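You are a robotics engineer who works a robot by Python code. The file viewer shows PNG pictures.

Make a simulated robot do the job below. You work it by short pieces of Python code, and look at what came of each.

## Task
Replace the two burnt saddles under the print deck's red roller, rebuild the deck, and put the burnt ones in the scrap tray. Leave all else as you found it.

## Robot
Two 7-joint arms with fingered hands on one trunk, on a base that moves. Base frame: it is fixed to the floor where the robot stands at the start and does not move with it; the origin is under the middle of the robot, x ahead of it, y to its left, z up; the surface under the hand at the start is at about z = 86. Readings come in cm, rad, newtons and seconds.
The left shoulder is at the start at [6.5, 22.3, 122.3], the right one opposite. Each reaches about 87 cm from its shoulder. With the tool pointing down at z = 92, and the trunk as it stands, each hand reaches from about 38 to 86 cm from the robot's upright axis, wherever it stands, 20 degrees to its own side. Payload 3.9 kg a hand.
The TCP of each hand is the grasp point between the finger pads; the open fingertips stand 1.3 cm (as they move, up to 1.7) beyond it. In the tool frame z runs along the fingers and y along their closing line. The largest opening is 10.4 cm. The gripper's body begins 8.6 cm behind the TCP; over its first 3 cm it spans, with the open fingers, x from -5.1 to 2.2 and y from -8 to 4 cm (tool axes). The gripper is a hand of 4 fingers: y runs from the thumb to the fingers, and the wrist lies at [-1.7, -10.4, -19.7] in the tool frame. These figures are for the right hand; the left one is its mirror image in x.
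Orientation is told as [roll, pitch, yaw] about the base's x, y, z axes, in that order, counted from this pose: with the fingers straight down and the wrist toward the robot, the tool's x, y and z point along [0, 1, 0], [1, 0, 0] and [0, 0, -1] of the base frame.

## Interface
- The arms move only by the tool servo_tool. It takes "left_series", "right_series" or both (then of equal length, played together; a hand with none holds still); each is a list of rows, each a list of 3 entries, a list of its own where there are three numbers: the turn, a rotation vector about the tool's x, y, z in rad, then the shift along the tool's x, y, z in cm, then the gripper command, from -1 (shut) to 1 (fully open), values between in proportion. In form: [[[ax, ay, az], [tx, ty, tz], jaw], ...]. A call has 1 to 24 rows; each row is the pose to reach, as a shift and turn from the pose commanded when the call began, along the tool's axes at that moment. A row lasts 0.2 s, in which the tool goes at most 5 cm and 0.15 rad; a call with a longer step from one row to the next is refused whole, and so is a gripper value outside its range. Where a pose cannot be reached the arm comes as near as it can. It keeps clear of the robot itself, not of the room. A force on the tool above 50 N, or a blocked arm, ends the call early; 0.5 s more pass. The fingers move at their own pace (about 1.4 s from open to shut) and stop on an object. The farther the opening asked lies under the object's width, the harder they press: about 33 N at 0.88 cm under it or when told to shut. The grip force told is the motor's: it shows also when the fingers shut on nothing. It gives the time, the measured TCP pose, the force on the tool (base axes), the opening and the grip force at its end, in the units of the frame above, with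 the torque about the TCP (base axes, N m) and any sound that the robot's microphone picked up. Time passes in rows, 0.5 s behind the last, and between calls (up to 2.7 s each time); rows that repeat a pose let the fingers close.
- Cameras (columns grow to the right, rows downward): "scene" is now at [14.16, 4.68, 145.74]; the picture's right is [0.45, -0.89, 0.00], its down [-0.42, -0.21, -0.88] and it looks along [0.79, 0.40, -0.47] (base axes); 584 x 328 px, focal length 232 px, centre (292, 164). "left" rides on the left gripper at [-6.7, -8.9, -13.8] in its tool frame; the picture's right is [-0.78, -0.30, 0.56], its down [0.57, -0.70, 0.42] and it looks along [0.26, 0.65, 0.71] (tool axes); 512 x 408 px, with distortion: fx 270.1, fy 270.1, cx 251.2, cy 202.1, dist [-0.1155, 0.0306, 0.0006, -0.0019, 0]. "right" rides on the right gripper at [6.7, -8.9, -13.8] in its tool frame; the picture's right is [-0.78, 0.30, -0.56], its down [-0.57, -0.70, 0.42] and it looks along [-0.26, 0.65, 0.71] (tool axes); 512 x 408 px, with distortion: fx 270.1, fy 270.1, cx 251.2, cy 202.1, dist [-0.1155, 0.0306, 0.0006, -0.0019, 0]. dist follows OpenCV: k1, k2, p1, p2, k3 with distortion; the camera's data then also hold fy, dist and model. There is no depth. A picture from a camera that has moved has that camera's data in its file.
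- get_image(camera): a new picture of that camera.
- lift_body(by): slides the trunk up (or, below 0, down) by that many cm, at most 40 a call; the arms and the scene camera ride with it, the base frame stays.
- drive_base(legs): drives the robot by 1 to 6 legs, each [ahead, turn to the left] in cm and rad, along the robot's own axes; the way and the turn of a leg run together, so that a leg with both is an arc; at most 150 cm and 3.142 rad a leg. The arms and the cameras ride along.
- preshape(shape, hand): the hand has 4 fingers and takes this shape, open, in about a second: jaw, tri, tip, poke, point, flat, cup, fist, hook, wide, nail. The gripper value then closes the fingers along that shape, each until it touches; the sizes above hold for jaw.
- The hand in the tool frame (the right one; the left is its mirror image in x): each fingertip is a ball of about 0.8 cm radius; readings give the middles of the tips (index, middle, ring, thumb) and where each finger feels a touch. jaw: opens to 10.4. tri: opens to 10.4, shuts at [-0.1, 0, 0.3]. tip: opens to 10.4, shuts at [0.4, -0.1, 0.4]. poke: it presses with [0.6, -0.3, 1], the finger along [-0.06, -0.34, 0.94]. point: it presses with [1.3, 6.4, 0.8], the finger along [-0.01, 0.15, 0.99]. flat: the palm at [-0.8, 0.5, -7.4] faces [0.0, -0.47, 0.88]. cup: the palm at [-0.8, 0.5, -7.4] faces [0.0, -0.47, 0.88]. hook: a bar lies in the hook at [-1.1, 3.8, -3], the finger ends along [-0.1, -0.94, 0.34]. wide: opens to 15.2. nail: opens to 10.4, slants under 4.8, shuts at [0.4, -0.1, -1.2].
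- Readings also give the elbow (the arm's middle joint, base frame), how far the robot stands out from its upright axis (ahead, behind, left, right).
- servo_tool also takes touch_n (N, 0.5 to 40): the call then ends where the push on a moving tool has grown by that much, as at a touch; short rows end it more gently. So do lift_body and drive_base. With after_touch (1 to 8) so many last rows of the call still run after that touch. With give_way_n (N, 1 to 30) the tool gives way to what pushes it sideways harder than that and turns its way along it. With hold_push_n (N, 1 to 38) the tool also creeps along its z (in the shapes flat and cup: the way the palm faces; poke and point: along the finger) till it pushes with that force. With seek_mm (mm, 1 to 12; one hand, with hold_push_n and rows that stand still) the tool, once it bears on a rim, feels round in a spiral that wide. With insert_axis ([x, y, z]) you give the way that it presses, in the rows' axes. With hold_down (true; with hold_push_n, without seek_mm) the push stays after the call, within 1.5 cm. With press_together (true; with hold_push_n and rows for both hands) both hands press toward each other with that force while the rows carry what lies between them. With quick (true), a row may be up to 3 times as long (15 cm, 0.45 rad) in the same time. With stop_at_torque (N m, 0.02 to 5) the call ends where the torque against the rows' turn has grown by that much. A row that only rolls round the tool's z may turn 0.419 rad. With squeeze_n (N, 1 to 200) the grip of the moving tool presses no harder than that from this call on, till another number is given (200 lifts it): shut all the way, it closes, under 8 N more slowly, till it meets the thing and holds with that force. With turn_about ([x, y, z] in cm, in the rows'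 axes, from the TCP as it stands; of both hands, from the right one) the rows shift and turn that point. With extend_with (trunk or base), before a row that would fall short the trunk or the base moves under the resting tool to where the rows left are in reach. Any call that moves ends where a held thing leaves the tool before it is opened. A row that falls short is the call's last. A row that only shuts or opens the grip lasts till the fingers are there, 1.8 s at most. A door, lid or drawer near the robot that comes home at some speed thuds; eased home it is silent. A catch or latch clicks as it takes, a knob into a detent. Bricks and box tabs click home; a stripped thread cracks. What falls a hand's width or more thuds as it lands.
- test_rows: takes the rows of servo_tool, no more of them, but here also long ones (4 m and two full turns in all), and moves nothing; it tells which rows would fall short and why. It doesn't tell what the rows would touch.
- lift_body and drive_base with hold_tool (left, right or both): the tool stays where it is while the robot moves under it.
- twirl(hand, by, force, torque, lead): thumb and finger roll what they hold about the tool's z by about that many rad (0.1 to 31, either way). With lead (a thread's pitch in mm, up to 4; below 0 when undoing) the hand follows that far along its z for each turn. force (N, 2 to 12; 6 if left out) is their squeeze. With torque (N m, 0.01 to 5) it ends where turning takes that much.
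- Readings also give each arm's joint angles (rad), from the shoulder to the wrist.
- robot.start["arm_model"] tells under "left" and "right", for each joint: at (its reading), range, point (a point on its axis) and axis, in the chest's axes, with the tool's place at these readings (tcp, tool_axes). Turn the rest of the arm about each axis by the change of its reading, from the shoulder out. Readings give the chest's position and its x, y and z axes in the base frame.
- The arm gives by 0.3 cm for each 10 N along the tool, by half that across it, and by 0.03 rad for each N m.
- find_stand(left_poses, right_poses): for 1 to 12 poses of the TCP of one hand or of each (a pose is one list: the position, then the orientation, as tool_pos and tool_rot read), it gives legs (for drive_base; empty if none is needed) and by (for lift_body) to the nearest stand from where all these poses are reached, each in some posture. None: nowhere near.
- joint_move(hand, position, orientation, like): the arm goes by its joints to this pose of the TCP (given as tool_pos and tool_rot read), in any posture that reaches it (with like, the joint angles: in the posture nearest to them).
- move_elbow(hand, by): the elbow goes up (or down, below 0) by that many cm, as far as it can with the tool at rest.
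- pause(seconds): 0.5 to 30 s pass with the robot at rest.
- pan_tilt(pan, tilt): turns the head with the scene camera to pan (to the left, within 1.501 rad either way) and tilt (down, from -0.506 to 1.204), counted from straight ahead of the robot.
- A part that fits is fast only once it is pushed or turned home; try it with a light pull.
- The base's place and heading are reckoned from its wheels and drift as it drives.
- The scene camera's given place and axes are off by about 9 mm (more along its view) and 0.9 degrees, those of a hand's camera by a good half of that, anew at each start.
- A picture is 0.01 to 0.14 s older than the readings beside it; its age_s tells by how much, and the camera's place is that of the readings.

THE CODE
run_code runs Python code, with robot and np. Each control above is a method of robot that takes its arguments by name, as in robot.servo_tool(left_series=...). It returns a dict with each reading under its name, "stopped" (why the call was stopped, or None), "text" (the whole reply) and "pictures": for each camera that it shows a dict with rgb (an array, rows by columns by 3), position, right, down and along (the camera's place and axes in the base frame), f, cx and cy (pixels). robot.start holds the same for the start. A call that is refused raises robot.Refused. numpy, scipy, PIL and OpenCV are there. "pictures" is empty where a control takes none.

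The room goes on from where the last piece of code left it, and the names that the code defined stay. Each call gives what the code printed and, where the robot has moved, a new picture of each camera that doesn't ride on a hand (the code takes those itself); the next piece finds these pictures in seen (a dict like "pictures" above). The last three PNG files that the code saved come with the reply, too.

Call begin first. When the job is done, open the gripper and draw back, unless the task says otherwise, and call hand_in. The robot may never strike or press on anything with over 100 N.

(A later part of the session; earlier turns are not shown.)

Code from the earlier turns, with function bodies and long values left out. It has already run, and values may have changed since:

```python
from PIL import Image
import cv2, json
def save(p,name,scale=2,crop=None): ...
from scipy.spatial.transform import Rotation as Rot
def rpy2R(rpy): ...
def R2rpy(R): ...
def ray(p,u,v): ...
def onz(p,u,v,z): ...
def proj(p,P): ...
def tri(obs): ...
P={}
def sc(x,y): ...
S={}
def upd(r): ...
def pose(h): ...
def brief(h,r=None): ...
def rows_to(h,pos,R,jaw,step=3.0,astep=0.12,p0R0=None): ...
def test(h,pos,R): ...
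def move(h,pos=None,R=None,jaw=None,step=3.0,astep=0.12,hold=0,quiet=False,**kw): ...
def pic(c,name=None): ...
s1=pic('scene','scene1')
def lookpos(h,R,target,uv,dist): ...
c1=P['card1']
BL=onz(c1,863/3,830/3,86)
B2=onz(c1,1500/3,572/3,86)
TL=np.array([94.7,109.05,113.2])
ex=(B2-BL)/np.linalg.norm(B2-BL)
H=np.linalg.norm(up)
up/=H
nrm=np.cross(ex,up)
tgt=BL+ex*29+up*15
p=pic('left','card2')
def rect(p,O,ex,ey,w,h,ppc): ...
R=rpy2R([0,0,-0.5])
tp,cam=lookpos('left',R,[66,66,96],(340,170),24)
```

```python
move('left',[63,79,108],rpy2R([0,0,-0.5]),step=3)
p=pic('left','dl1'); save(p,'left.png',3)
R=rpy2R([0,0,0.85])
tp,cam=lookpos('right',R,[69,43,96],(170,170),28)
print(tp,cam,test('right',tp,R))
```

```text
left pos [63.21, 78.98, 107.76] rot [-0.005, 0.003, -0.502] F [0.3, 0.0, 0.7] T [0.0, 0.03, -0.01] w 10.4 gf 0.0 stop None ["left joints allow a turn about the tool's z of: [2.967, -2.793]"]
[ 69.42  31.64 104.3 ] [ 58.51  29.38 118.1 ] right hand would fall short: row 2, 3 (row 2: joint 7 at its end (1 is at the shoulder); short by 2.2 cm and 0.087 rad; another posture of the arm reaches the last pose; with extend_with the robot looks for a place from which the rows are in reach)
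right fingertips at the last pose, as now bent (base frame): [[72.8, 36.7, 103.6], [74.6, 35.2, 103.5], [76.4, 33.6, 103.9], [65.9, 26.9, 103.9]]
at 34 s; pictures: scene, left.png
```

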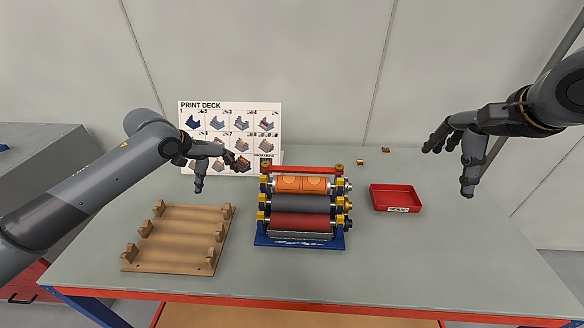

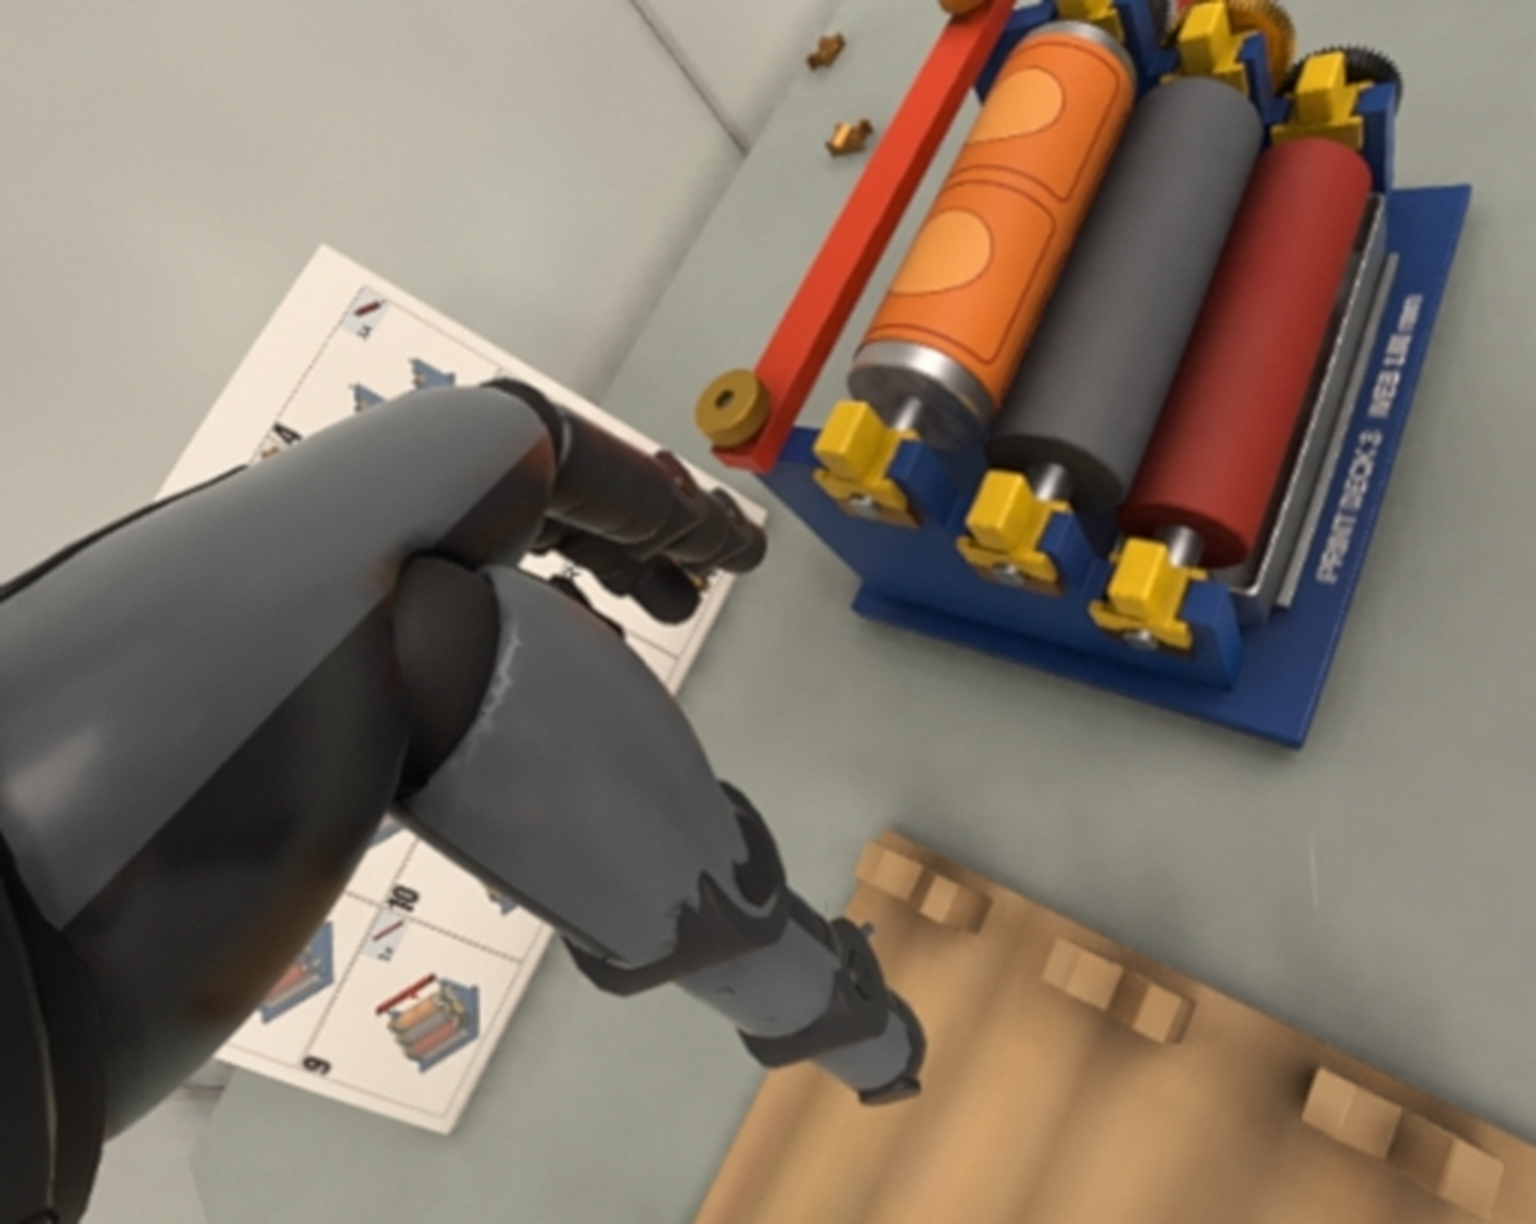

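```python
AM=robot.start['arm_model']
def chest(): return np.array(S['chest position'],float), np.array(S['chest axes'],float).T
def fk(h,q,links=False):
    m=AM[h]; Rm=np.eye(3); t=np.zeros(3); pts=[];axs=[]
    for i in range(7):
        a=np.array(m['axis'][i]);a=a/np.linalg.norm(a); pt=np.array(m['point'][i])
        pts.append(Rm@pt+t); axs.append(Rm@a)
        Ri=Rot.from_rotvec(a*(q[i]-m['at'][i])).as_matrix()
        t=t+Rm@(pt-Ri@pt); Rm=Rm@Ri
    p=Rm@np.array(m['tcp'])+t; Rt=Rm@np.array(m['tool_axes']).T
    c,C=chest()
    if links: return C@p+c, C@Rt, np.array([C@x+c for x in pts]), np.array([C@x for x in axs])
    return C@p+c, C@Rt
for h in ['left','right']:
    p_,R_=fk(h,S[h+'_joint angles']); print(h,S[h+'_joint angles'],p_,R2rpy(R_),S[h+'_tool_pos'],S[h+'_tool_rot'],S[h+'_elbow'])
from scipy.optimize import least_squares
def ik(h,pos,R,q0,w=0.02,dz=0):
    lo,hi=np.array(AM[h]['range']).T
    def f(q):
        p_,R_=fk(h,q)
        return np.r_[(p_+[0,0,dz]-pos),30*Rot.from_matrix(R_@R.T).as_rotvec(),w*(((q-(lo+hi)/2)/((hi-lo)/2))**3)*10]
    s=least_squares(f,np.clip(q0,lo+.01,hi-.01),bounds=(lo,hi),max_nfev=60)
    return s.x,np.linalg.norm(s.fun[:6]),np.min(np.minimum(s.x-lo,hi-s.x))
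def ikall(h,pos,R,n=14,dz=0,seed=0):
    lo,hi=np.array(AM[h]['range']).T; rng=np.random.default_rng(seed); out=[]
    for i in range(n):
        q,e,m=ik(h,np.array(pos,float),R,lo+(hi-lo)*rng.uniform(.1,.9,7),dz=dz)
        if e<0.2 and not any(np.linalg.norm(q-o[0])<0.3 for o in out): out.append((q,m,fk(h,q,True)[2][3]+[0,0,dz]))
    return sorted(out,key=lambda o:-o[1])
for yaw in [0.16,0.85,1.73]:
    print('yaw',yaw)
    for o in ikall('right',[66,44,100],rpy2R([0,0,yaw])): print(o[0],round(o[1],2),o[2])
print(S['chest position'])
```

```text
left [0.644, 1.019, -0.524, 1.881, 1.21, -1.175, 0.047] [ 63.05  78.9  107.88] [-0.01  0.   -0.5 ] [63.21, 78.98, 107.76] [-0.005, 0.003, -0.502] [21.65, 95.22, 119.96]
right [0.73, 2.208, -0.527, 2.155, -1.257, 0.918, -2.634] [ 57.6   28.06 124.49] [ 0.  -0.   0.2] [57.48, 28.1, 124.44] [0.002, 0.0, 0.197] [21.24, 2.43, 146.51]
yaw 0.16
[ 1.41  1.17 -1.58  1.84 -2.19  0.95 -1.83] 0.67 [ 44.9   11.85 134.67]
[ 1.16  1.16 -1.28  1.85 -2.26  1.06 -1.95] 0.6 [ 43.93  10.24 130.11]
[ 0.37  0.57 -0.58  2.01  0.22 -1.49  0.85] 0.51 [ 34.24  16.07 107.83]
[ 0.81  1.08 -1.13  2.08  0.53 -1.23  1.36] 0.43 [ 41.19   9.02 122.26]
[ 1.24  1.19 -1.63  2.11  0.6  -1.04  1.62] 0.41 [ 43.74   9.93 131.27]
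yaw 0.85
[ 0.39  0.73 -0.48  1.99  0.79 -1.23  0.14] 0.52 [ 35.2   12.15 110.87]
[ 0.75  1.17 -1.    2.03  0.97 -0.84  0.46] 0.48 [ 39.64   6.85 123.48]
[ 0.35  0.51 -0.11  1.71 -2.33  1.36  2.8 ] 0.21 [ 34.14  16.35 107.65]
[ 1.9   1.09 -2.49  1.8  -0.37  0.02  2.36] 0.07 [ 44.54  15.28 143.19]
[ 1.91  1.09 -2.51  1.85 -0.12 -0.03  2.1 ] 0.06 [ 44.47  15.21 143.27]
yaw 1.73
[ 1.08  1.07 -1.32  1.33 -0.95  1.    1.79] 1.0 [ 44.42  11.5  127.03]
[ 0.83  0.99 -0.82  1.68  1.73 -1.17 -0.87] 0.83 [ 42.59  11.03 121.86]
[ 0.68  0.83 -0.58  1.67  1.55 -1.35 -0.86] 0.66 [ 41.19  12.83 116.87]
[ 1.89 -0.28  2.4   1.29 -1.23 -1.58 -2.21] 0.12 [ 41.46  47.64 134.16]
[ 2.01  0.69 -2.57  1.39 -2.76 -0.78 -1.86] 0.0 [ 46.81  26.73 144.87]
[7.26, 46.95, 130.28]
at 34 s; pictures: none, as the robot has not moved
```

```python
R=rpy2R([0,0,0.6])
q,e,m=ik('right',np.array([62,24,122.]),R,np.array([0.64,1.0,-0.5,1.9,1.0,-1.2,0.2])); print(q,e,m)
r=upd(robot.joint_move(hand='right',position=[62,24,122],orientation=[0,0,0.6],like=list(map(float,q)))); brief('right'); print(S['right_joint angles'])
move('right',[68,30,108],rpy2R([0,0,0.85]))
p=pic('right','dr1'); save(p,'right.png',3)
```

```text
[-0.19  1.62  0.5   2.21  1.65 -1.16  0.25] 0.001161151048732064 0.30035901023158296
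right pos [61.95, 24.06, 122.04] rot [-0.004, 0.0, 0.599] F [0.4, 0.2, 0.1] T [0.03, -0.02, -0.01] w 10.37 gf 0.2 stop None []
[-0.148, 1.58, 0.452, 2.222, 1.616, -1.182, 0.25]
right pos [67.97, 30.01, 107.93] rot [0.003, -0.002, 0.854] F [0.4, -0.3, 0.6] T [-0.06, 0.0, 0.01] w 10.37 gf 0.1 stop None ["right joints allow a turn about the tool's z of: [2.793, -3.142]"]
at 41 s; pictures: scene, right.png
```

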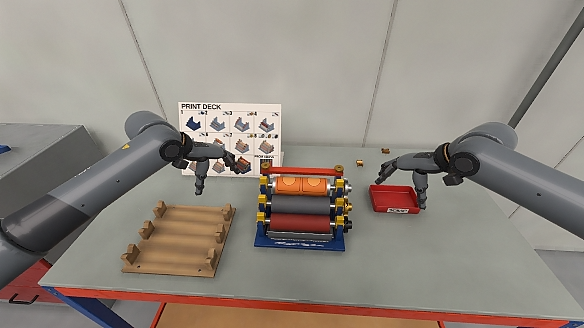

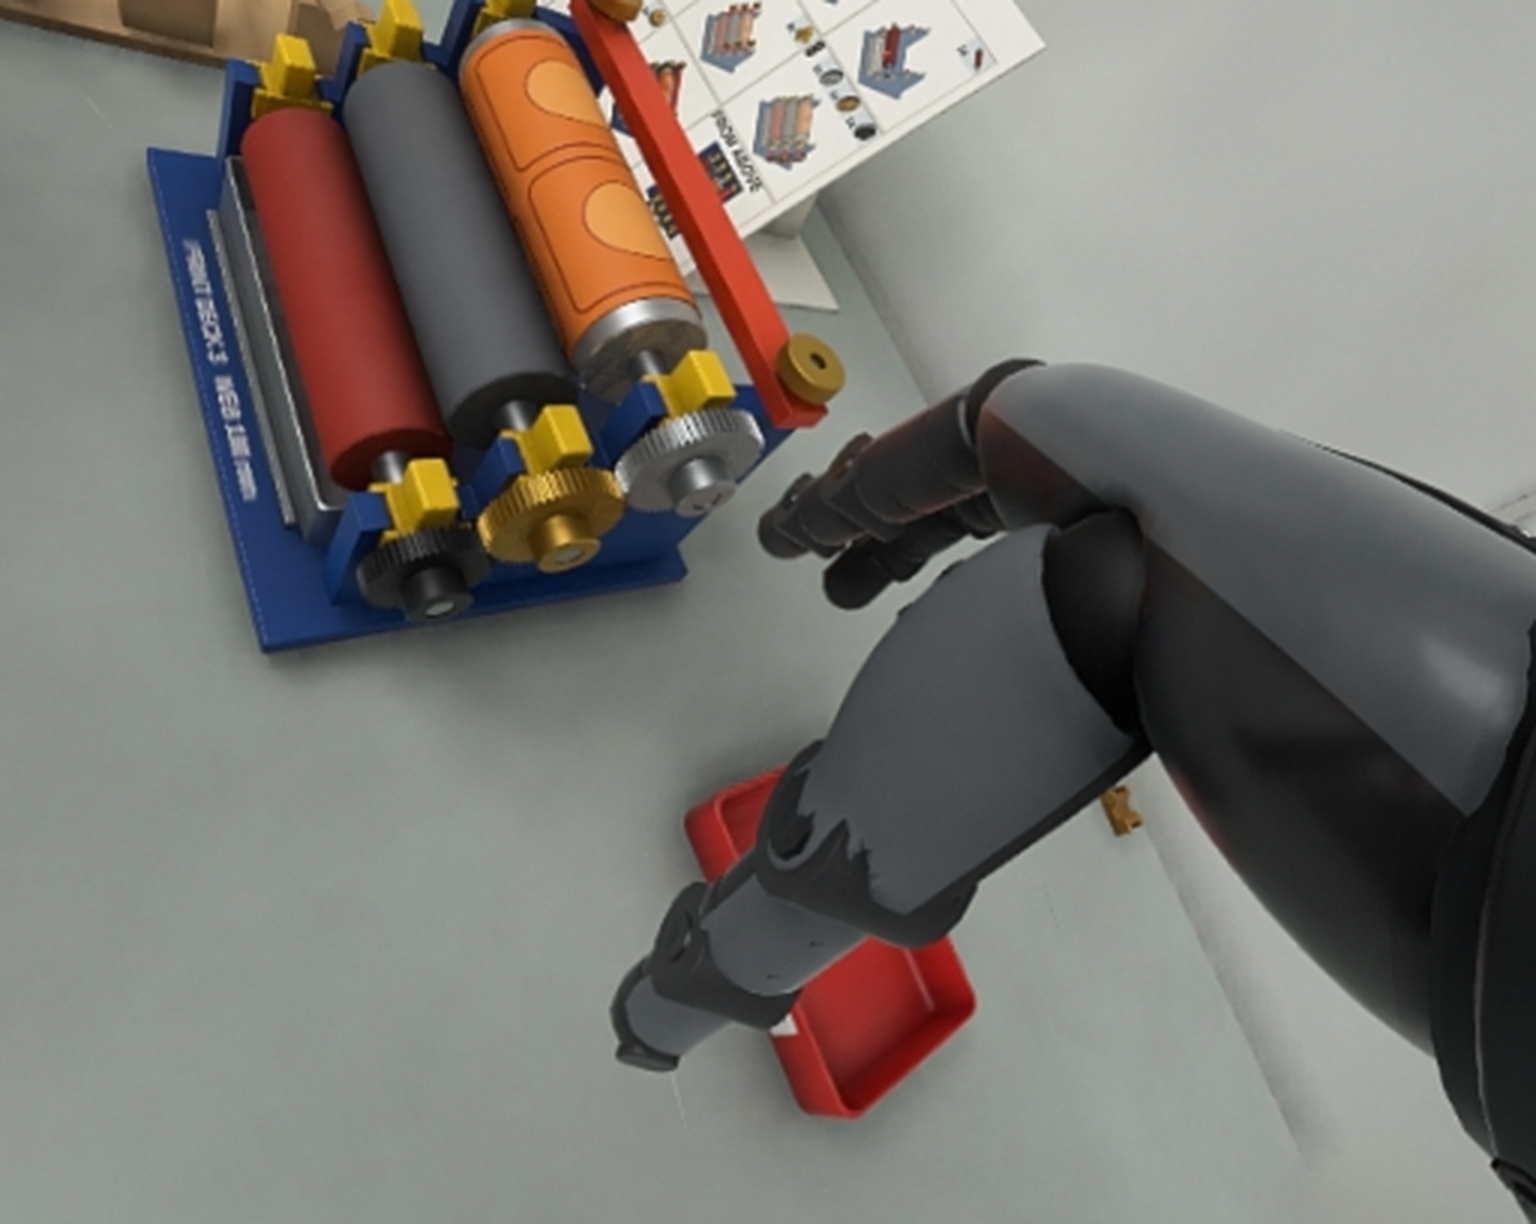

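```python
import time
def snap(h,name=None):
    r=upd(robot.pause(seconds=0.5))
    p=pic(h,name); p['tp'],p['tR']=pose(h); p['hand']=h
    return p
t0=time.time()
p=snap('right','dr1')
print(time.time()-t0)
for h,pp in [('right',p),('left',snap('left','dl1'))]:
    Rc=np.stack([pp['right'],pp['down'],pp['along']],1)
    np.set_printoptions(precision=4)
    print(h,pp['tR'].T@(pp['position']-pp['tp']),'\n',(pp['tR'].T@Rc).T, pp['position'],pp['tp'])
    np.set_printoptions(precision=2)
```

```text
1.8179364204406738
right [  6.7812  -8.9253 -13.7465] 
 [[-0.776   0.2977 -0.556 ]
 [-0.573  -0.7012  0.4243]
 [-0.2635  0.6478  0.7148]] [ 57.    27.62 121.68] [ 67.96  29.89 107.92]
left [ -6.6287  -9.1032 -13.8098] 
 [[-0.776  -0.2958  0.557 ]
 [ 0.5723 -0.7014  0.4249]
 [ 0.2649  0.6487  0.7134]] [ 52.13  77.6  121.62] [ 63.23  78.99 107.75]
at 42 s; pictures: scene
```

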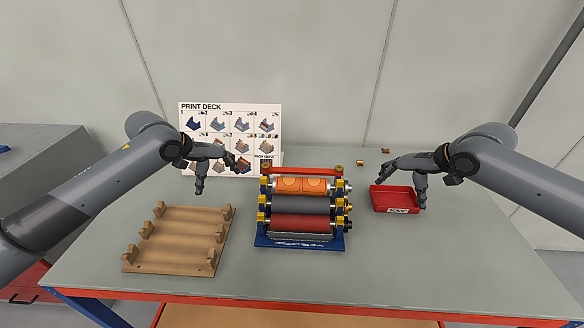

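```python
move('left',[50,92,118],rpy2R([0,0,0.0]),step=4)
HB=np.array([[x,y,z] for x in(-5.1,2.5) for y in(-6.9,7.5) for z in(1.7,)]+[[6.7,-8.9,-13.8],[9,-10,-12],[-1.7,-10.4,-19.7],[-1.7,-15,-17]])
def handpts(h,tp,R): 
    B=HB*([-1,1,1] if h=='left' else 1); return tp+B@R.T
def Ryaw(yaw,pitch=0,roll=0): return Rot.from_euler('z',yaw).as_matrix()@rpy2R([roll,pitch,0])
def plan_views(h,specs,tgt,uv):
    out=[]
    for yaw,pitch,roll,d in specs:
        R=Ryaw(yaw,pitch,roll)
        while True:
            tp,cam=lookpos(h,R,tgt,uv,d); hp=handpts(h,tp,R)
            indeck=(hp[:,0]>52)&(hp[:,1]>32)&(hp[:,1]<78)
            if (hp[:,2].min()>109.5) or (not indeck.any() and hp[:,2].min()>101): break
            d+=1
        out.append((tp,R)); print(yaw,pitch,roll,d,tp,round(hp[:,2].min(),1),test(h,tp,R)[:110].split('\n')[0])
    return out
specsR=[(0.85,0,0,30),(1.2,0,0,30),(1.55,0,0,30),(1.55,0.25,0,30),(1.2,0.25,0.2,30),(0.85,0.25,-0.2,30),(0.5,0.25,0,30),(0.2,0.2,0,30),(0.2,-0.1,0,30),(0.5,-0.25,0,30),(0.85,-0.25,0.2,30),(1.2,-0.25,-0.2,30)]
VR=plan_views('right',specsR,[70,52,98],(170,140))
```

```text
left pos [49.92, 92.05, 118.16] rot [0.001, -0.002, 0.003] F [-0.4, -0.3, -0.8] T [0.02, 0.03, 0.01] w 10.4 gf 0.0 stop None ["left joints allow a turn about the tool's z of: [3.316, -2.443]"]
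0.85 0 0 37 [ 67.16  33.11 111.27] 109.6 every row is in reach
1.2 0 0 37 [ 73.81  33.29 111.27] 109.6 every row is in reach
1.55 0 0 37 [ 80.    35.73 111.27] 109.6 every row is in reach
1.55 0.25 0 35 [ 79.9   40.46 113.08] 109.6 every row is in reach
1.2 0.25 0.2 39 [ 77.34  34.32 114.27] 109.8 every row is in reach
0.85 0.25 -0.2 34 [ 68.86  39.13 113.92] 110.0 every row is in reach
0.5 0.25 0 35 [ 64.91  37.67 113.08] 109.6 every row is in reach
0.2 0.2 0 36 [ 59.69  39.47 113.34] 110.2 every row is in reach
0.2 -0.1 0 41 [ 52.25  37.46 112.24] 109.9 right hand would fall short: row 3 (row 3: the arm would meet the robot's body; short by 2.6 cm and 0.105 rad;
0.5 -0.25 0 49 [ 50.19  28.06 113.39] 110.0 right hand would fall short: row 2 (row 2: joint 4, 7 at its end (1 is at the shoulder); short by 1.2 cm and 0
0.85 -0.25 0.2 44 [ 64.98  24.39 108.2 ] 103.9 every row is in reach
1.2 -0.25 -0.2 46 [ 66.85  24.46 113.54] 109.7 every row is in reach
at 44 s; pictures: scene
```

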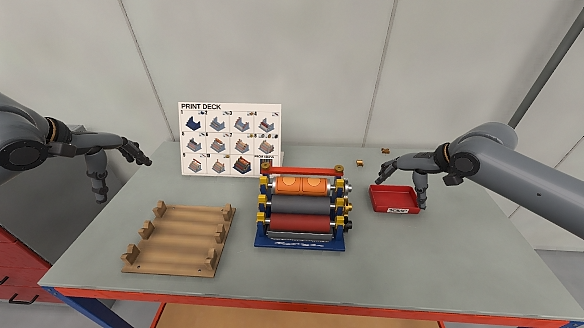

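```python
CR=[P['dr1']]
for i in [10,11,0,1,2,3,4,5,6,7]:
    tp,R=VR[i]
    r=move('right',tp,R,quiet=True)
    p=snap('right'); CR.append(p)
    print(i,r['stopped'],p['tp']-tp,p['tR'].T@(p['position']-p['tp']))
def sheet(L,name,n=4,sc=0.8):
    ims=[cv2.resize(p['rgb'],None,fx=sc,fy=sc,interpolation=cv2.INTER_AREA if sc<1 else cv2.INTER_CUBIC) for p in L]
    while len(ims)%n: ims.append(ims[0]*0)
    Image.fromarray(np.vstack([np.hstack(ims[i:i+n]) for i in range(0,len(ims),n)])).save(name)
sheet(CR,'sheet.png')
```

```text
10 None [0.08 0.14 0.13] [  6.98  -9.16 -13.78]
11 None [ 0.01 -0.04  0.04] [  6.95  -8.93 -13.8 ]
0 None [ 0.11  0.06 -0.03] [  6.69  -9.04 -13.66]
1 None [ 0.06 -0.04 -0.14] [  6.88  -9.08 -13.63]
2 None [-0.14  0.05 -0.02] [  6.92  -8.95 -13.82]
3 None [-0.09 -0.22  0.11] [  6.7   -8.82 -13.72]
4 None [ 0.09  0.1  -0.11] [  6.93  -8.94 -13.76]
5 None [ 0.03 -0.13  0.08] [  6.86  -9.03 -13.77]
6 None [-0.2   0.14  0.  ] [  6.79  -9.1  -13.81]
7 None [0.03 0.1  0.12] [  6.79  -9.06 -13.61]
at 61 s; pictures: scene, sheet.png
```

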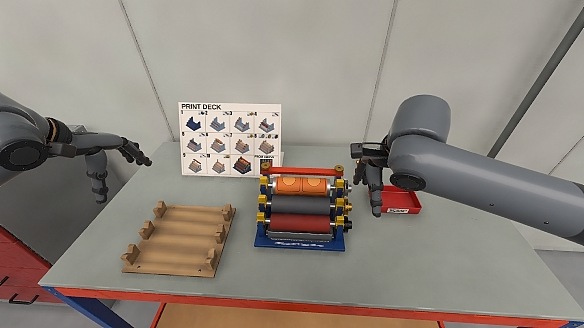

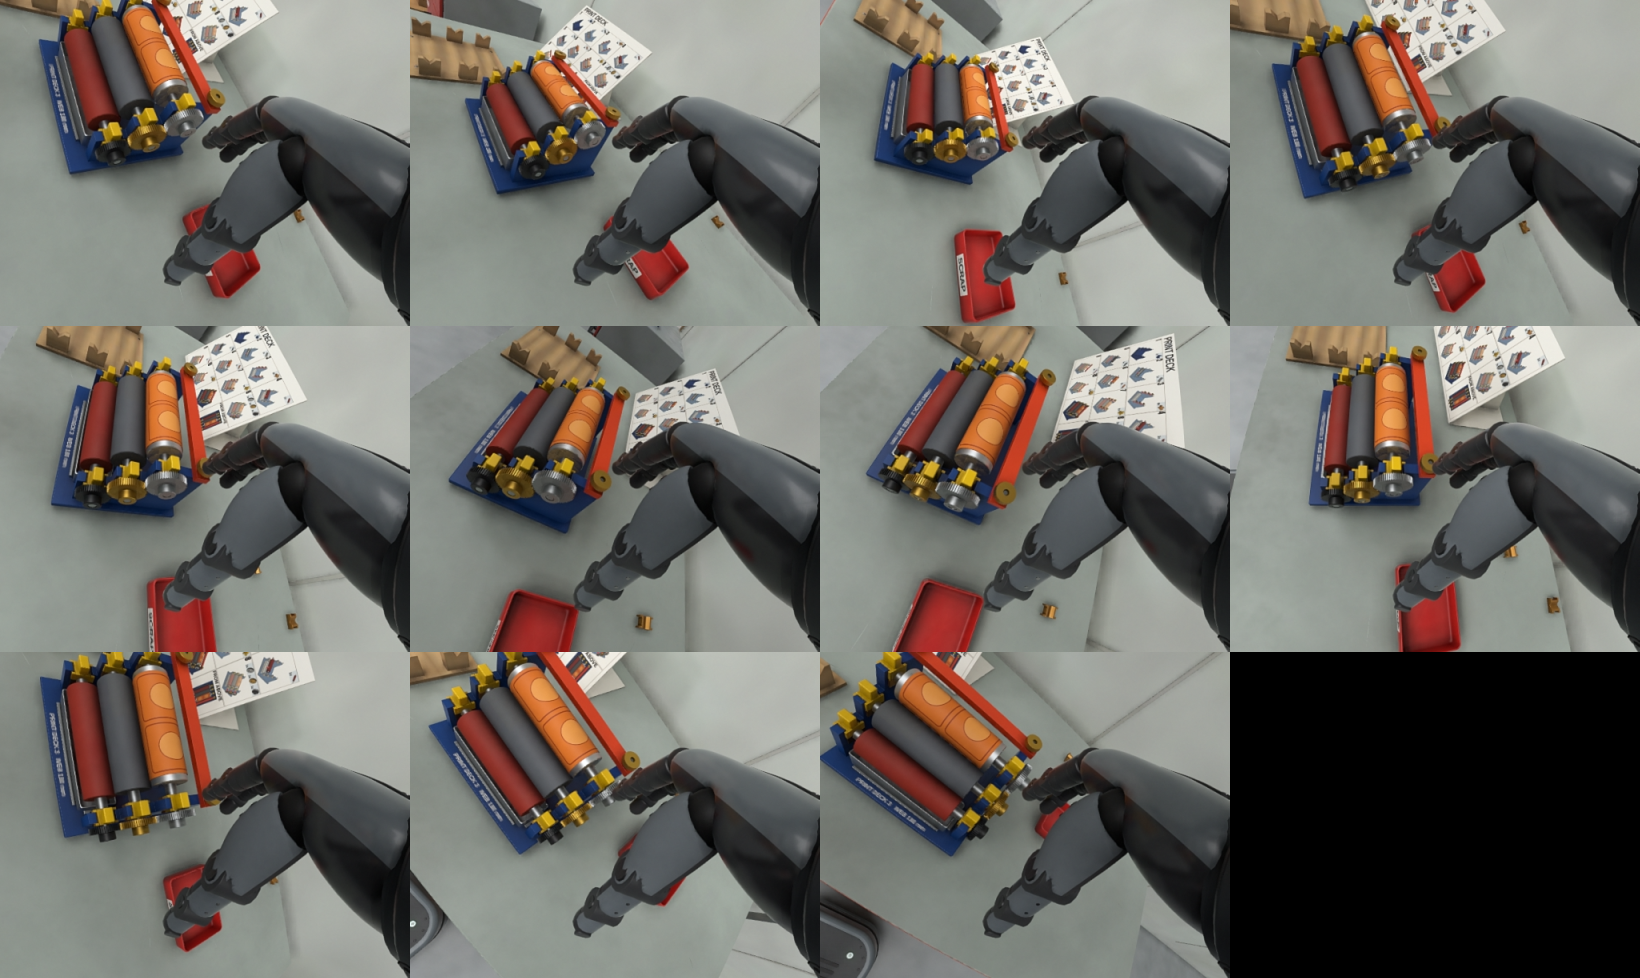

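```python
move('right',[62,22,116],Ryaw(0.5),step=4)
specsL=[(-0.2,0.2,0,30),(-0.5,0.25,0.2,30),(-0.85,0.25,-0.2,30),(-1.2,0.25,0,30),(-1.25,0,0,30),(-0.9,0,0,30),(-0.9,-0.25,0.2,30),(-0.5,-0.25,-0.2,30),(-0.5,0,0,30),(0.1,0.1,0,30)]
VL=plan_views('left',specsL,[69,60,98],(335,140))
```

```text
right pos [61.91, 22.01, 115.98] rot [-0.005, 0.002, 0.499] F [-0.2, 0.1, 0.9] T [0.01, 0.02, 0.02] w 10.38 gf 0.1 stop None ["right joints allow a turn about the tool's z of: [2.618, -3.316]"]
-0.2 0.2 0 36 [ 58.95  72.77 113.43] 110.3 every row is in reach
-0.5 0.25 0.2 34 [ 63.81  71.81 114.05] 110.1 every row is in reach
-0.85 0.25 -0.2 39 [ 70.22  79.18 114.3 ] 109.8 every row is in reach
-1.2 0.25 0 35 [ 74.67  74.14 113.16] 109.7 every row is in reach
-1.25 0 0 37 [ 74.07  78.41 111.4 ] 109.7 every row is in reach
-0.9 0 0 37 [ 67.45  79.04 111.4 ] 109.7 every row is in reach
-0.9 -0.25 0.2 46 [ 58.21  85.45 113.82] 110.0 every row is in reach
-0.5 -0.25 -0.2 44 [ 55.17  84.45 108.34] 104.0 every row is in reach
-0.5 0 0 37 [ 60.16  76.93 111.4 ] 109.7 every row is in reach
0.1 0.1 0 36 [ 54.16  69.08 112.12] 109.7 every row is in reach
at 63 s; pictures: scene
```

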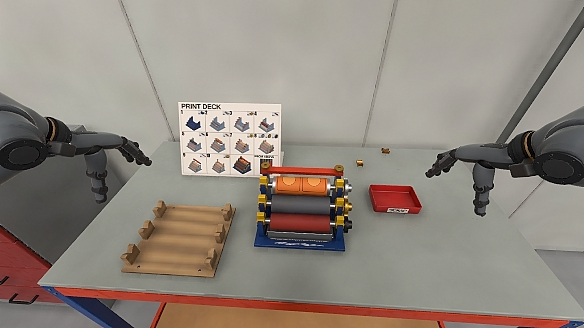

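```python
CL=[P['dl1']]
for i,(tp,R) in enumerate(VL):
    r=move('left',tp,R,quiet=True)
    p=snap('left'); CL.append(p); p['q']=S['left_joint angles']
    pf,Rf=fk('left',p['q'])
    print(i,r['stopped'],p['tp']-tp,p['tR'].T@(p['position']-p['tp']),Rf.T@(p['position']-pf))
sheet(CL,'sheet.png')
move('left',[52,88,118],Ryaw(0.0),step=4)
for i in range(4):
    p=snap('left'); print(p['position'],p['along'],S['left_tool_pos'],S['left_tool_rot'],S['left_joint angles'])
```

```text
0 None [-0.25 -0.01  0.08] [ -6.76  -8.81 -13.85] [ -6.71  -8.94 -13.75]
1 None [ 0.17 -0.25  0.2 ] [ -6.71  -9.02 -13.82] [ -6.63  -8.97 -13.87]
2 None [-0.04  0.03  0.  ] [ -6.59  -8.92 -13.85] [ -6.58  -9.   -13.82]
3 None [-0.08 -0.02 -0.13] [ -6.82  -8.9  -13.83] [ -6.76  -8.85 -13.74]
4 None [ 0.13  0.1  -0.08] [ -6.8   -8.91 -13.73] [ -6.75  -9.05 -13.59]
5 None [-0.21 -0.07  0.17] [ -6.57  -9.01 -13.73] [ -6.53  -8.97 -13.8 ]
6 None [-0.04  0.11 -0.11] [ -6.49  -8.76 -13.65] [ -6.49  -8.92 -13.79]
7 None [ 0.23  0.08 -0.  ] [ -6.88  -8.8  -13.71] [ -6.72  -8.83 -13.77]
8 None [ 0.05 -0.22  0.02] [ -6.65  -8.89 -13.74] [ -6.56  -8.94 -13.72]
9 None [0.1  0.17 0.08] [ -6.72  -8.94 -13.78] [ -6.62  -8.85 -13.75]
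left pos [51.64, 87.9, 117.97] rot [-0.004, 0.007, -0.002] F [-0.1, 0.2, -0.5] T [0.03, 0.01, -0.02] w 10.41 gf 0.0 stop None ["left joints allow a turn about the tool's z of: [3.491, -2.269]"]
[ 42.95  81.23 131.59] [ 0.65  0.26 -0.72] [51.65, 87.87, 117.97] [0.0, 0.003, -0.002] [0.145, 1.567, 0.012, 2.267, 1.323, -1.141, 0.597]
[ 42.99  81.18 131.6 ] [ 0.65  0.26 -0.72] [51.76, 87.83, 117.77] [0.001, 0.005, -0.002] [0.147, 1.567, 0.012, 2.267, 1.323, -1.141, 0.597]
[ 43.    81.18 131.59] [ 0.65  0.26 -0.72] [51.77, 87.84, 117.77] [0.001, 0.005, -0.002] [0.145, 1.567, 0.014, 2.267, 1.323, -1.141, 0.595]
[ 42.95  81.2  131.69] [ 0.64  0.26 -0.72] [51.77, 87.84, 117.76] [0.001, 0.005, -0.002] [0.145, 1.566, 0.014, 2.267, 1.323, -1.141, 0.597]
at 86 s; pictures: scene, sheet.png
```

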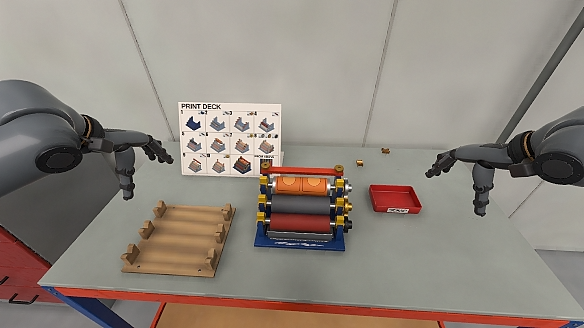

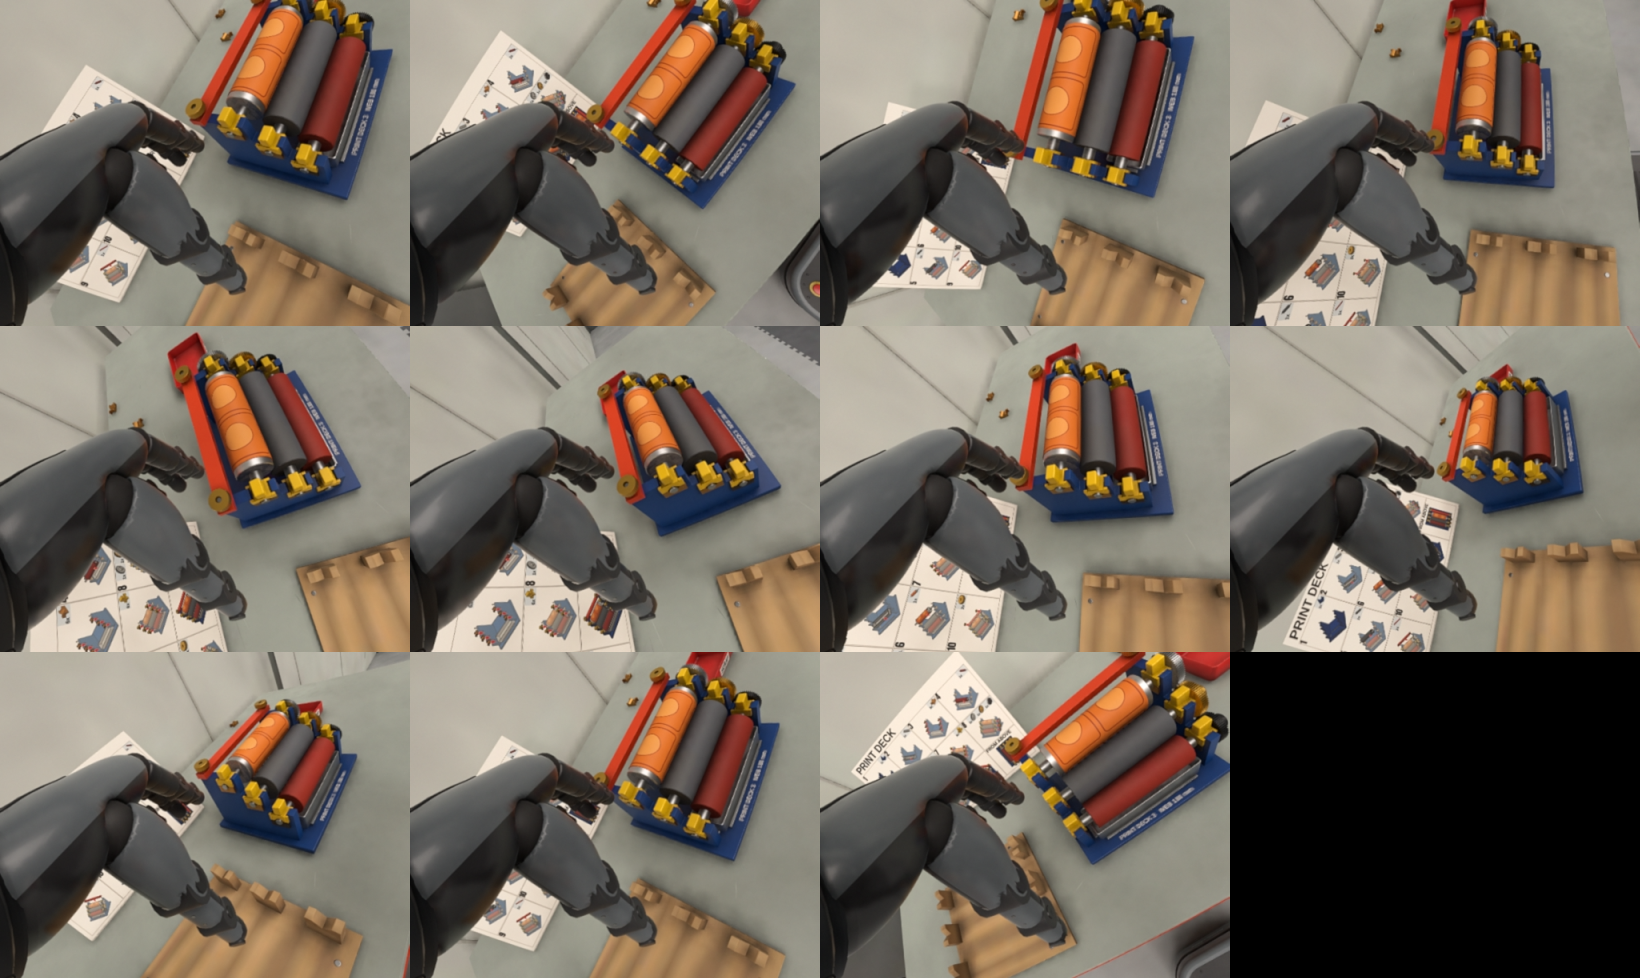

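```python
from scipy.sparse import lil_matrix
def handmask(L):
    A=np.stack([cv2.cvtColor(p['rgb'],cv2.COLOR_RGB2GRAY).astype(np.float32) for p in L])
    m=(A.max(0)<135)&(A.std(0)<14)
    m=cv2.morphologyEx(m.astype(np.uint8),cv2.MORPH_CLOSE,np.ones((9,9),np.uint8))
    m=cv2.morphologyEx(m,cv2.MORPH_OPEN,np.ones((15,15),np.uint8))
    return cv2.dilate(m,np.ones((11,11),np.uint8))
MASK={'right':np.zeros((408,512),np.uint8),'left':np.zeros((408,512),np.uint8)}
cv2.fillPoly(MASK['right'],[np.array([[245,175],[300,130],[335,112],[400,120],[512,155],[512,408],[490,408],[465,330],[385,262],[320,325],[230,365],[195,360],[198,315],[250,255],[275,205]])],1)
cv2.fillPoly(MASK['left'],[np.array([[0,185],[90,145],[170,120],[215,140],[262,175],[235,215],[270,290],[315,335],[310,375],[280,372],[185,330],[130,280],[30,408],[0,408]])],1)
sift=cv2.SIFT_create(contrastThreshold=0.02,edgeThreshold=8)
def feats(p):
    g=cv2.cvtColor(p['rgb'],cv2.COLOR_RGB2GRAY); g=cv2.resize(g,None,fx=2,fy=2,interpolation=cv2.INTER_CUBIC)
    m=(1-cv2.resize(MASK[p['hand']],None,fx=2,fy=2,interpolation=cv2.INTER_NEAREST))*255
    k,d=sift.detectAndCompute(g,m)
    keep=[i for i,x in enumerate(k) if x.size<16]
    uv=np.array([k[i].pt for i in keep]); uv=(uv-0.25+0.5)/2-0.5; d=d[keep]
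    d=np.sqrt(d/d.sum(1,keepdims=True))
    return uv,d.astype(np.float32)
def rays(p,uv):
    K=np.array([[p['f'],0,p['cx']],[0,p.get('fy',p['f']),p['cy']],[0,0,1]])
    xy=cv2.undistortPointsIter(uv.reshape(-1,1,2).astype(float),K,np.array(p.get('dist',np.zeros(5))),None,None,(3,50,1e-9))[:,0]
    d=xy[:,:1]*p['right']+xy[:,1:]*p['down']+p['along']; return d/np.linalg.norm(d,axis=1,keepdims=True)
ALL=CR+CL
F=[feats(p) for p in ALL]; D=[rays(p,f[0]) for p,f in zip(ALL,F)]
print([len(f[0]) for f in F])
pairs=[]
for i in range(len(ALL)):
    for j in range(i+1,len(ALL)):
        b=ALL[j]['position']-ALL[i]['position']
        if np.linalg.norm(b)<2: continue
        n=np.cross(D[i],b); n/=np.linalg.norm(n,axis=1,keepdims=True)
        ep=np.abs(n@D[j].T)
        dist=np.sqrt(np.maximum(2-2*F[i][1]@F[j][1].T,0)); dist[ep>0.05]=2
        o=np.argsort(dist,1)[:,:2]; d1=dist[np.arange(len(o)),o[:,0]]; d2=dist[np.arange(len(o)),o[:,1]]
        back=dist.argmin(0)
        for a in np.where((d1<0.38)&(d1<0.72*d2)&(back[o[:,0]]==np.arange(len(o))))[0]: pairs.append((d1[a],(i,a),(j,o[a,0])))
print(len(pairs))
par={}
tr={}
for d,a,b in sorted(pairs):
    ta=par.get(a);tb=par.get(b)
    A=tr[ta] if ta is not None else {a[0]:a[1]}; B=tr[tb] if tb is not None else {b[0]:b[1]}
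    if ta is not None and ta==tb: continue
    if set(A)&set(B): continue
    k=ta if ta is not None else a
    M={**A,**B}; tr.pop(tb,None); tr[k]=M
    for ii,ff in M.items(): par[(ii,ff)]=k
tracks=[]
for M in tr.values():
    if len(M)<3: continue
    X,res=tri([(ALL[i],*F[i][0][f]) for i,f in M.items()])
    if max(res)<1.2 and 84<X[2]<116 and 40<X[0]<120: tracks.append((X,[(i,F[i][0][f]) for i,f in M.items()]))
print(len(tracks),np.bincount([i for X,o in tracks for i,_ in o]), sum(1 for X,o in tracks if len({ALL[i]['hand'] for i,_ in o})==2))
```

```text
[1315, 1266, 1379, 1475, 1736, 1300, 1677, 1399, 1130, 1106, 1082, 705, 787, 659, 730, 842, 852, 830, 1001, 470, 642, 1060]
13202
996 [299 297 290 342 430 227 286 315 245 146 117 164 197 133 136 145 114 150 132  99 159 227] 370
at 86 s; pictures: none, as the robot has not moved
```

```python
def camR(p): 
    M=np.stack([p['right'],p['down'],p['along']],1); U,_,Vt=np.linalg.svd(M); return U@Vt
KD=np.array([-0.1155,0.0306,0.0006,-0.0019,0])
def projc(Xc):
    x=Xc[:,0]/Xc[:,2];y=Xc[:,1]/Xc[:,2];k1,k2,p1,p2,k3=KD; r2=x*x+y*y; rad=1+k1*r2+k2*r2*r2
    return np.stack([(x*rad+2*p1*x*y+p2*(r2+2*x*x))*270.1+251.2,(y*rad+p1*(r2+2*y*y)+2*p2*x*y)*270.1+202.1],1)
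def runBA(ALL,tracks,iters=12,sp=0.08,sr=0.002,x0=None):
    N=len(ALL); hi=np.array([0 if p['hand']=='right' else 1 for p in ALL])
    R0s=np.stack([camR(p) for p in ALL]); T0s=np.stack([p['position'] for p in ALL])
    ci=np.array([i for X,o in tracks for i,_ in o]); pi=np.array([k for k,(X,o) in enumerate(tracks) for _ in o]); uv=np.array([u for X,o in tracks for _,u in o])
    X=np.array([X for X,o in tracks]); c=np.zeros(12+6*N) if x0 is None else x0.copy()
    def cams(c):
        d=c[:12].reshape(2,6)[hi]+c[12:].reshape(N,6)
        return R0s@Rot.from_rotvec(d[:,3:]).as_matrix(), T0s+np.einsum('nij,nj->ni',R0s,d[:,:3])
    def res(c,X):
        Rs,Ts=cams(c); return projc(np.einsum('nji,nj->ni',Rs[ci],X[pi]-Ts[ci]))-uv
    prior=np.r_[np.tile([1/.5]*3+[1/.01]*3,2),np.tile([1/sp]*3+[1/sr]*3,N)]**2
    for it in range(iters):
        r=res(c,X); e=np.linalg.norm(r,axis=1); s=max(0.6,3*0.7**it); w=1/(1+(e/s)**2)/0.5**2
        Jc=np.zeros((len(ci),2,6));Jx=np.zeros((len(ci),2,3))
        for k in range(6):
            cc=c.copy(); cc[12+k::6]+=1e-5; Jc[:,:,k]=(res(cc,X)-r)/1e-5
        for k in range(3):
            XX=X.copy();XX[:,k]+=1e-4; Jx[:,:,k]=(res(c,XX)-r)/1e-4
        J=np.zeros((len(ci),2,len(c)))
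        for k in range(6):
            J[np.arange(len(ci)),:,12+6*ci+k]=Jc[:,:,k]; J[np.arange(len(ci)),:,6*hi[ci]+k]=Jc[:,:,k]
        Jw=J*w[:,None,None]
        Hcc=Jw.reshape(-1,len(c)).T@J.reshape(-1,len(c))+np.diag(prior); gc=Jw.reshape(-1,len(c)).T@r.ravel()+prior*c
        Hxx=np.zeros((len(X),3,3)); np.add.at(Hxx,pi,np.einsum('nak,nal->nkl',Jx*w[:,None,None],Jx)); Hxx+=np.eye(3)*1e-2
        gx=np.zeros((len(X),3)); np.add.at(gx,pi,np.einsum('nak,na->nk',Jx*w[:,None,None],r))
        Hcx=np.zeros((len(X),len(c),3)); np.add.at(Hcx,pi,np.einsum('nac,nak->nck',Jw,Jx))
        Hi=np.linalg.inv(Hxx); Y=Hcx@Hi
        Sm=Hcc-np.einsum('pck,pdk->cd',Y,Hcx,optimize=True); g=gc-np.einsum('pck,pk->c',Y,gx)
        dc=-np.linalg.solve(Sm,g); c+=dc; X=X-np.einsum('pkl,pl->pk',Hi,gx+np.einsum('pck,c->pk',Hcx,dc))
    e=np.linalg.norm(res(c,X),axis=1)
    return c,X,cams(c),np.sqrt(np.diag(np.linalg.inv(Sm))),e
c,X,(Rs,Ts),sd,e=runBA(ALL,tracks)
np.set_printoptions(precision=4)
print(np.median(e),np.percentile(e,90)); print(c[:12].reshape(2,6)); print(sd[:12].reshape(2,6)); print(c[12:].reshape(-1,6).std(0))
np.set_printoptions(precision=2)
```

```text
0.1857824580659907 0.8448571303867661
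[[-0.136   0.5475 -0.1998 -0.0046  0.0077  0.0036]
 [-0.3115  0.132   0.1566 -0.0103 -0.0006  0.0029]]
[[0.0982 0.0769 0.1742 0.0014 0.0014 0.0016]
 [0.0989 0.0747 0.1659 0.0015 0.0014 0.0016]]
[0.0555 0.0574 0.0597 0.0007 0.0009 0.001 ]
at 86 s; pictures: none, as the robot has not moved
```

```python
MOUNT={'right':c[:6].copy(),'left':c[6:12].copy()}
def setcam(p,R,T):
    q=dict(p); q['position']=T.copy(); q['right'],q['down'],q['along']=R[:,0].copy(),R[:,1].copy(),R[:,2].copy(); return q
def corr(p):
    d=MOUNT[p['hand']]; R=camR(p); return setcam(p,R@Rot.from_rotvec(d[3:]).as_matrix(),p['position']+R@d[:3])
V=[setcam(p,R,T) for p,R,T in zip(ALL,Rs,Ts)]
MAPX=X.copy()
from PIL import ImageDraw
def grid(img,x0,y0,ppc,sx=1,sy=1,step=1,col=(0,255,255)):
    im=Image.fromarray(img); d=ImageDraw.Draw(im,'RGBA'); W,H=im.size
    xs=sorted([x0,x0+sx*W/ppc]); ys=sorted([y0,y0+sy*H/ppc])
    for x in np.arange(np.ceil(xs[0]/step)*step,xs[1],step):
        u=(x-x0)*sx*ppc; d.line([(u,0),(u,H)],fill=col+(60,)); d.text((u+2,0),'%g'%x,fill=col+(255,))
    for y in np.arange(np.ceil(ys[0]/step)*step,ys[1],step):
        v=(y-y0)*sy*ppc; d.line([(0,v),(W,v)],fill=col+(60,)); d.text((0,v+1),'%g'%y,fill=col+(255,))
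    return np.array(im)
# points with low z on the deck's front text give the plate's top
m=(X[:,0]<66)&(X[:,1]>42)&(X[:,1]<68)&(X[:,2]<88.5); print(m.sum(),np.percentile(X[m,2],[10,50,90]))
A=np.c_[X[m,1],np.ones(m.sum())]; print(np.linalg.lstsq(A,X[m,0],rcond=None)[0])
def top(p,z,x0,x1,y0,y1,ppc=30,step=2):
    img=rect(p,np.array([x1,y1,z]),np.array([0,-1.,0]),np.array([-1.,0,0]),y1-y0,x1-x0,ppc)
    return grid(img,y1,x1,ppc,-1,-1,step)
z=np.median(X[m,2])
Image.fromarray(np.hstack([top(V[8],z,54,84,38,74,22),top(V[13],z,54,84,38,74,22)])).save('a.png')
```

```text
113 [87.56 87.73 87.94]
[-0.16 69.02]
at 86 s; pictures: a.png
```

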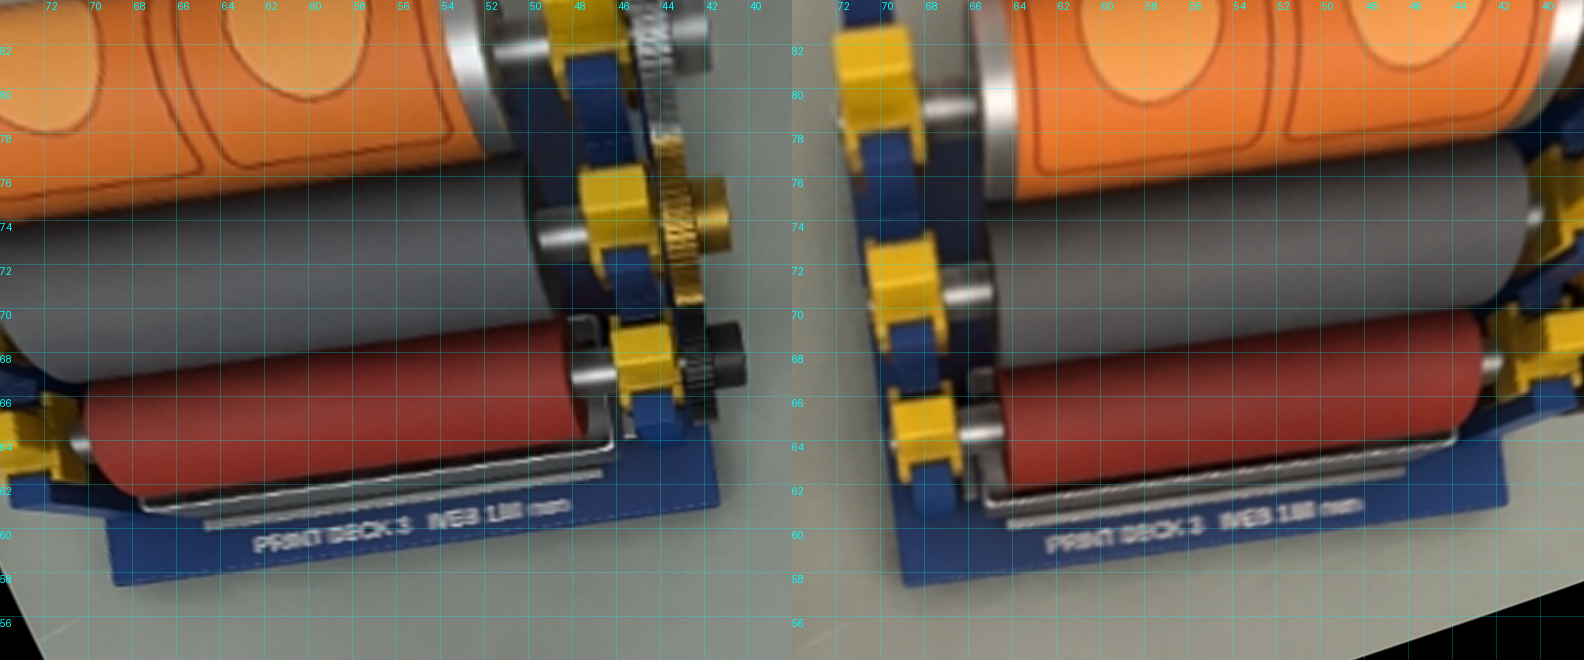

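```python
DK=dict(o=np.array([59.2,55.1,0.]),th=0.130)
def DR(): return Rot.from_euler('z',DK['th']).as_matrix()
def W(u,v=None,z=None):
    a=np.array(u,float) if v is None else np.array([u,v,z],float)
    return DK['o']+a@DR().T
def Dk(p): return (np.array(p)-DK['o'])@DR()
def dtop(p,z,u0,u1,v0,v1,ppc=30,step=1):
    img=rect(p,W(u1,v1,z),-DR()[:,1],-DR()[:,0],v1-v0,u1-u0,ppc); return grid(img,v1,u1,ppc,-1,-1,step)
def dside(p,v,u0,u1,z0,z1,ppc=30,step=1):
    img=rect(p,W(u0,v,z1),DR()[:,0],np.array([0,0,-1.]),u1-u0,z1-z0,ppc); return grid(img,u0,z1,ppc,1,-1,step)
def dfront(p,u,v0,v1,z0,z1,ppc=30,step=1):
    img=rect(p,W(u,v1,z1),-DR()[:,1],np.array([0,0,-1.]),v1-v0,z1-z0,ppc); return grid(img,v1,z1,ppc,-1,-1,step)
def tile(ims,n,name):
    ims=list(ims); H=max(i.shape[0] for i in ims); Wd=max(i.shape[1] for i in ims)
    ims=[np.pad(i,((0,H-i.shape[0]+2),(0,Wd-i.shape[1]+2),(0,0))) for i in ims]
    while len(ims)%n: ims.append(ims[0]*0)
    Image.fromarray(np.vstack([np.hstack(ims[i:i+n]) for i in range(0,len(ims),n)])).save(name)
for i,p in enumerate(V): print(i,Dk(p['position']))
tile([dside(V[i],12.3,-1,24,85,108,32) for i in (11,15,16,19)],2,'a.png')
tile([dside(V[i],-13.5,-1,24,85,108,32) for i in (0,1,4,5)],2,'b.png')
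```

```text
0 [ -6.08 -27.38 121.58]
1 [-10.43 -36.73 120.1 ]
2 [-10.41 -37.69 122.87]
3 [ -6.38 -24.13 124.8 ]
4 [  1.25 -28.78 124.65]
5 [  9.97 -30.32 124.85]
6 [ 10.99 -22.07 128.64]
7 [  9.25 -26.05 130.74]
8 [ -3.38 -14.32 127.95]
9 [ -4.71 -13.82 128.58]
10 [ -8.7   -9.35 128.59]
11 [ -3.78  23.39 121.69]
12 [ -5.83  13.46 128.76]
13 [ -2.86  11.78 128.29]
14 [  8.38  24.63 130.73]
15 [ 10.21  20.32 128.64]
16 [  9.94  28.65 125.21]
17 [  1.17  27.   125.33]
18 [-10.44  35.72 123.28]
19 [-11.77  33.87 120.5 ]
20 [ -7.08  21.4  125.2 ]
21 [-10.77   8.62 126.74]
at 86 s; pictures: a.png, b.png
```

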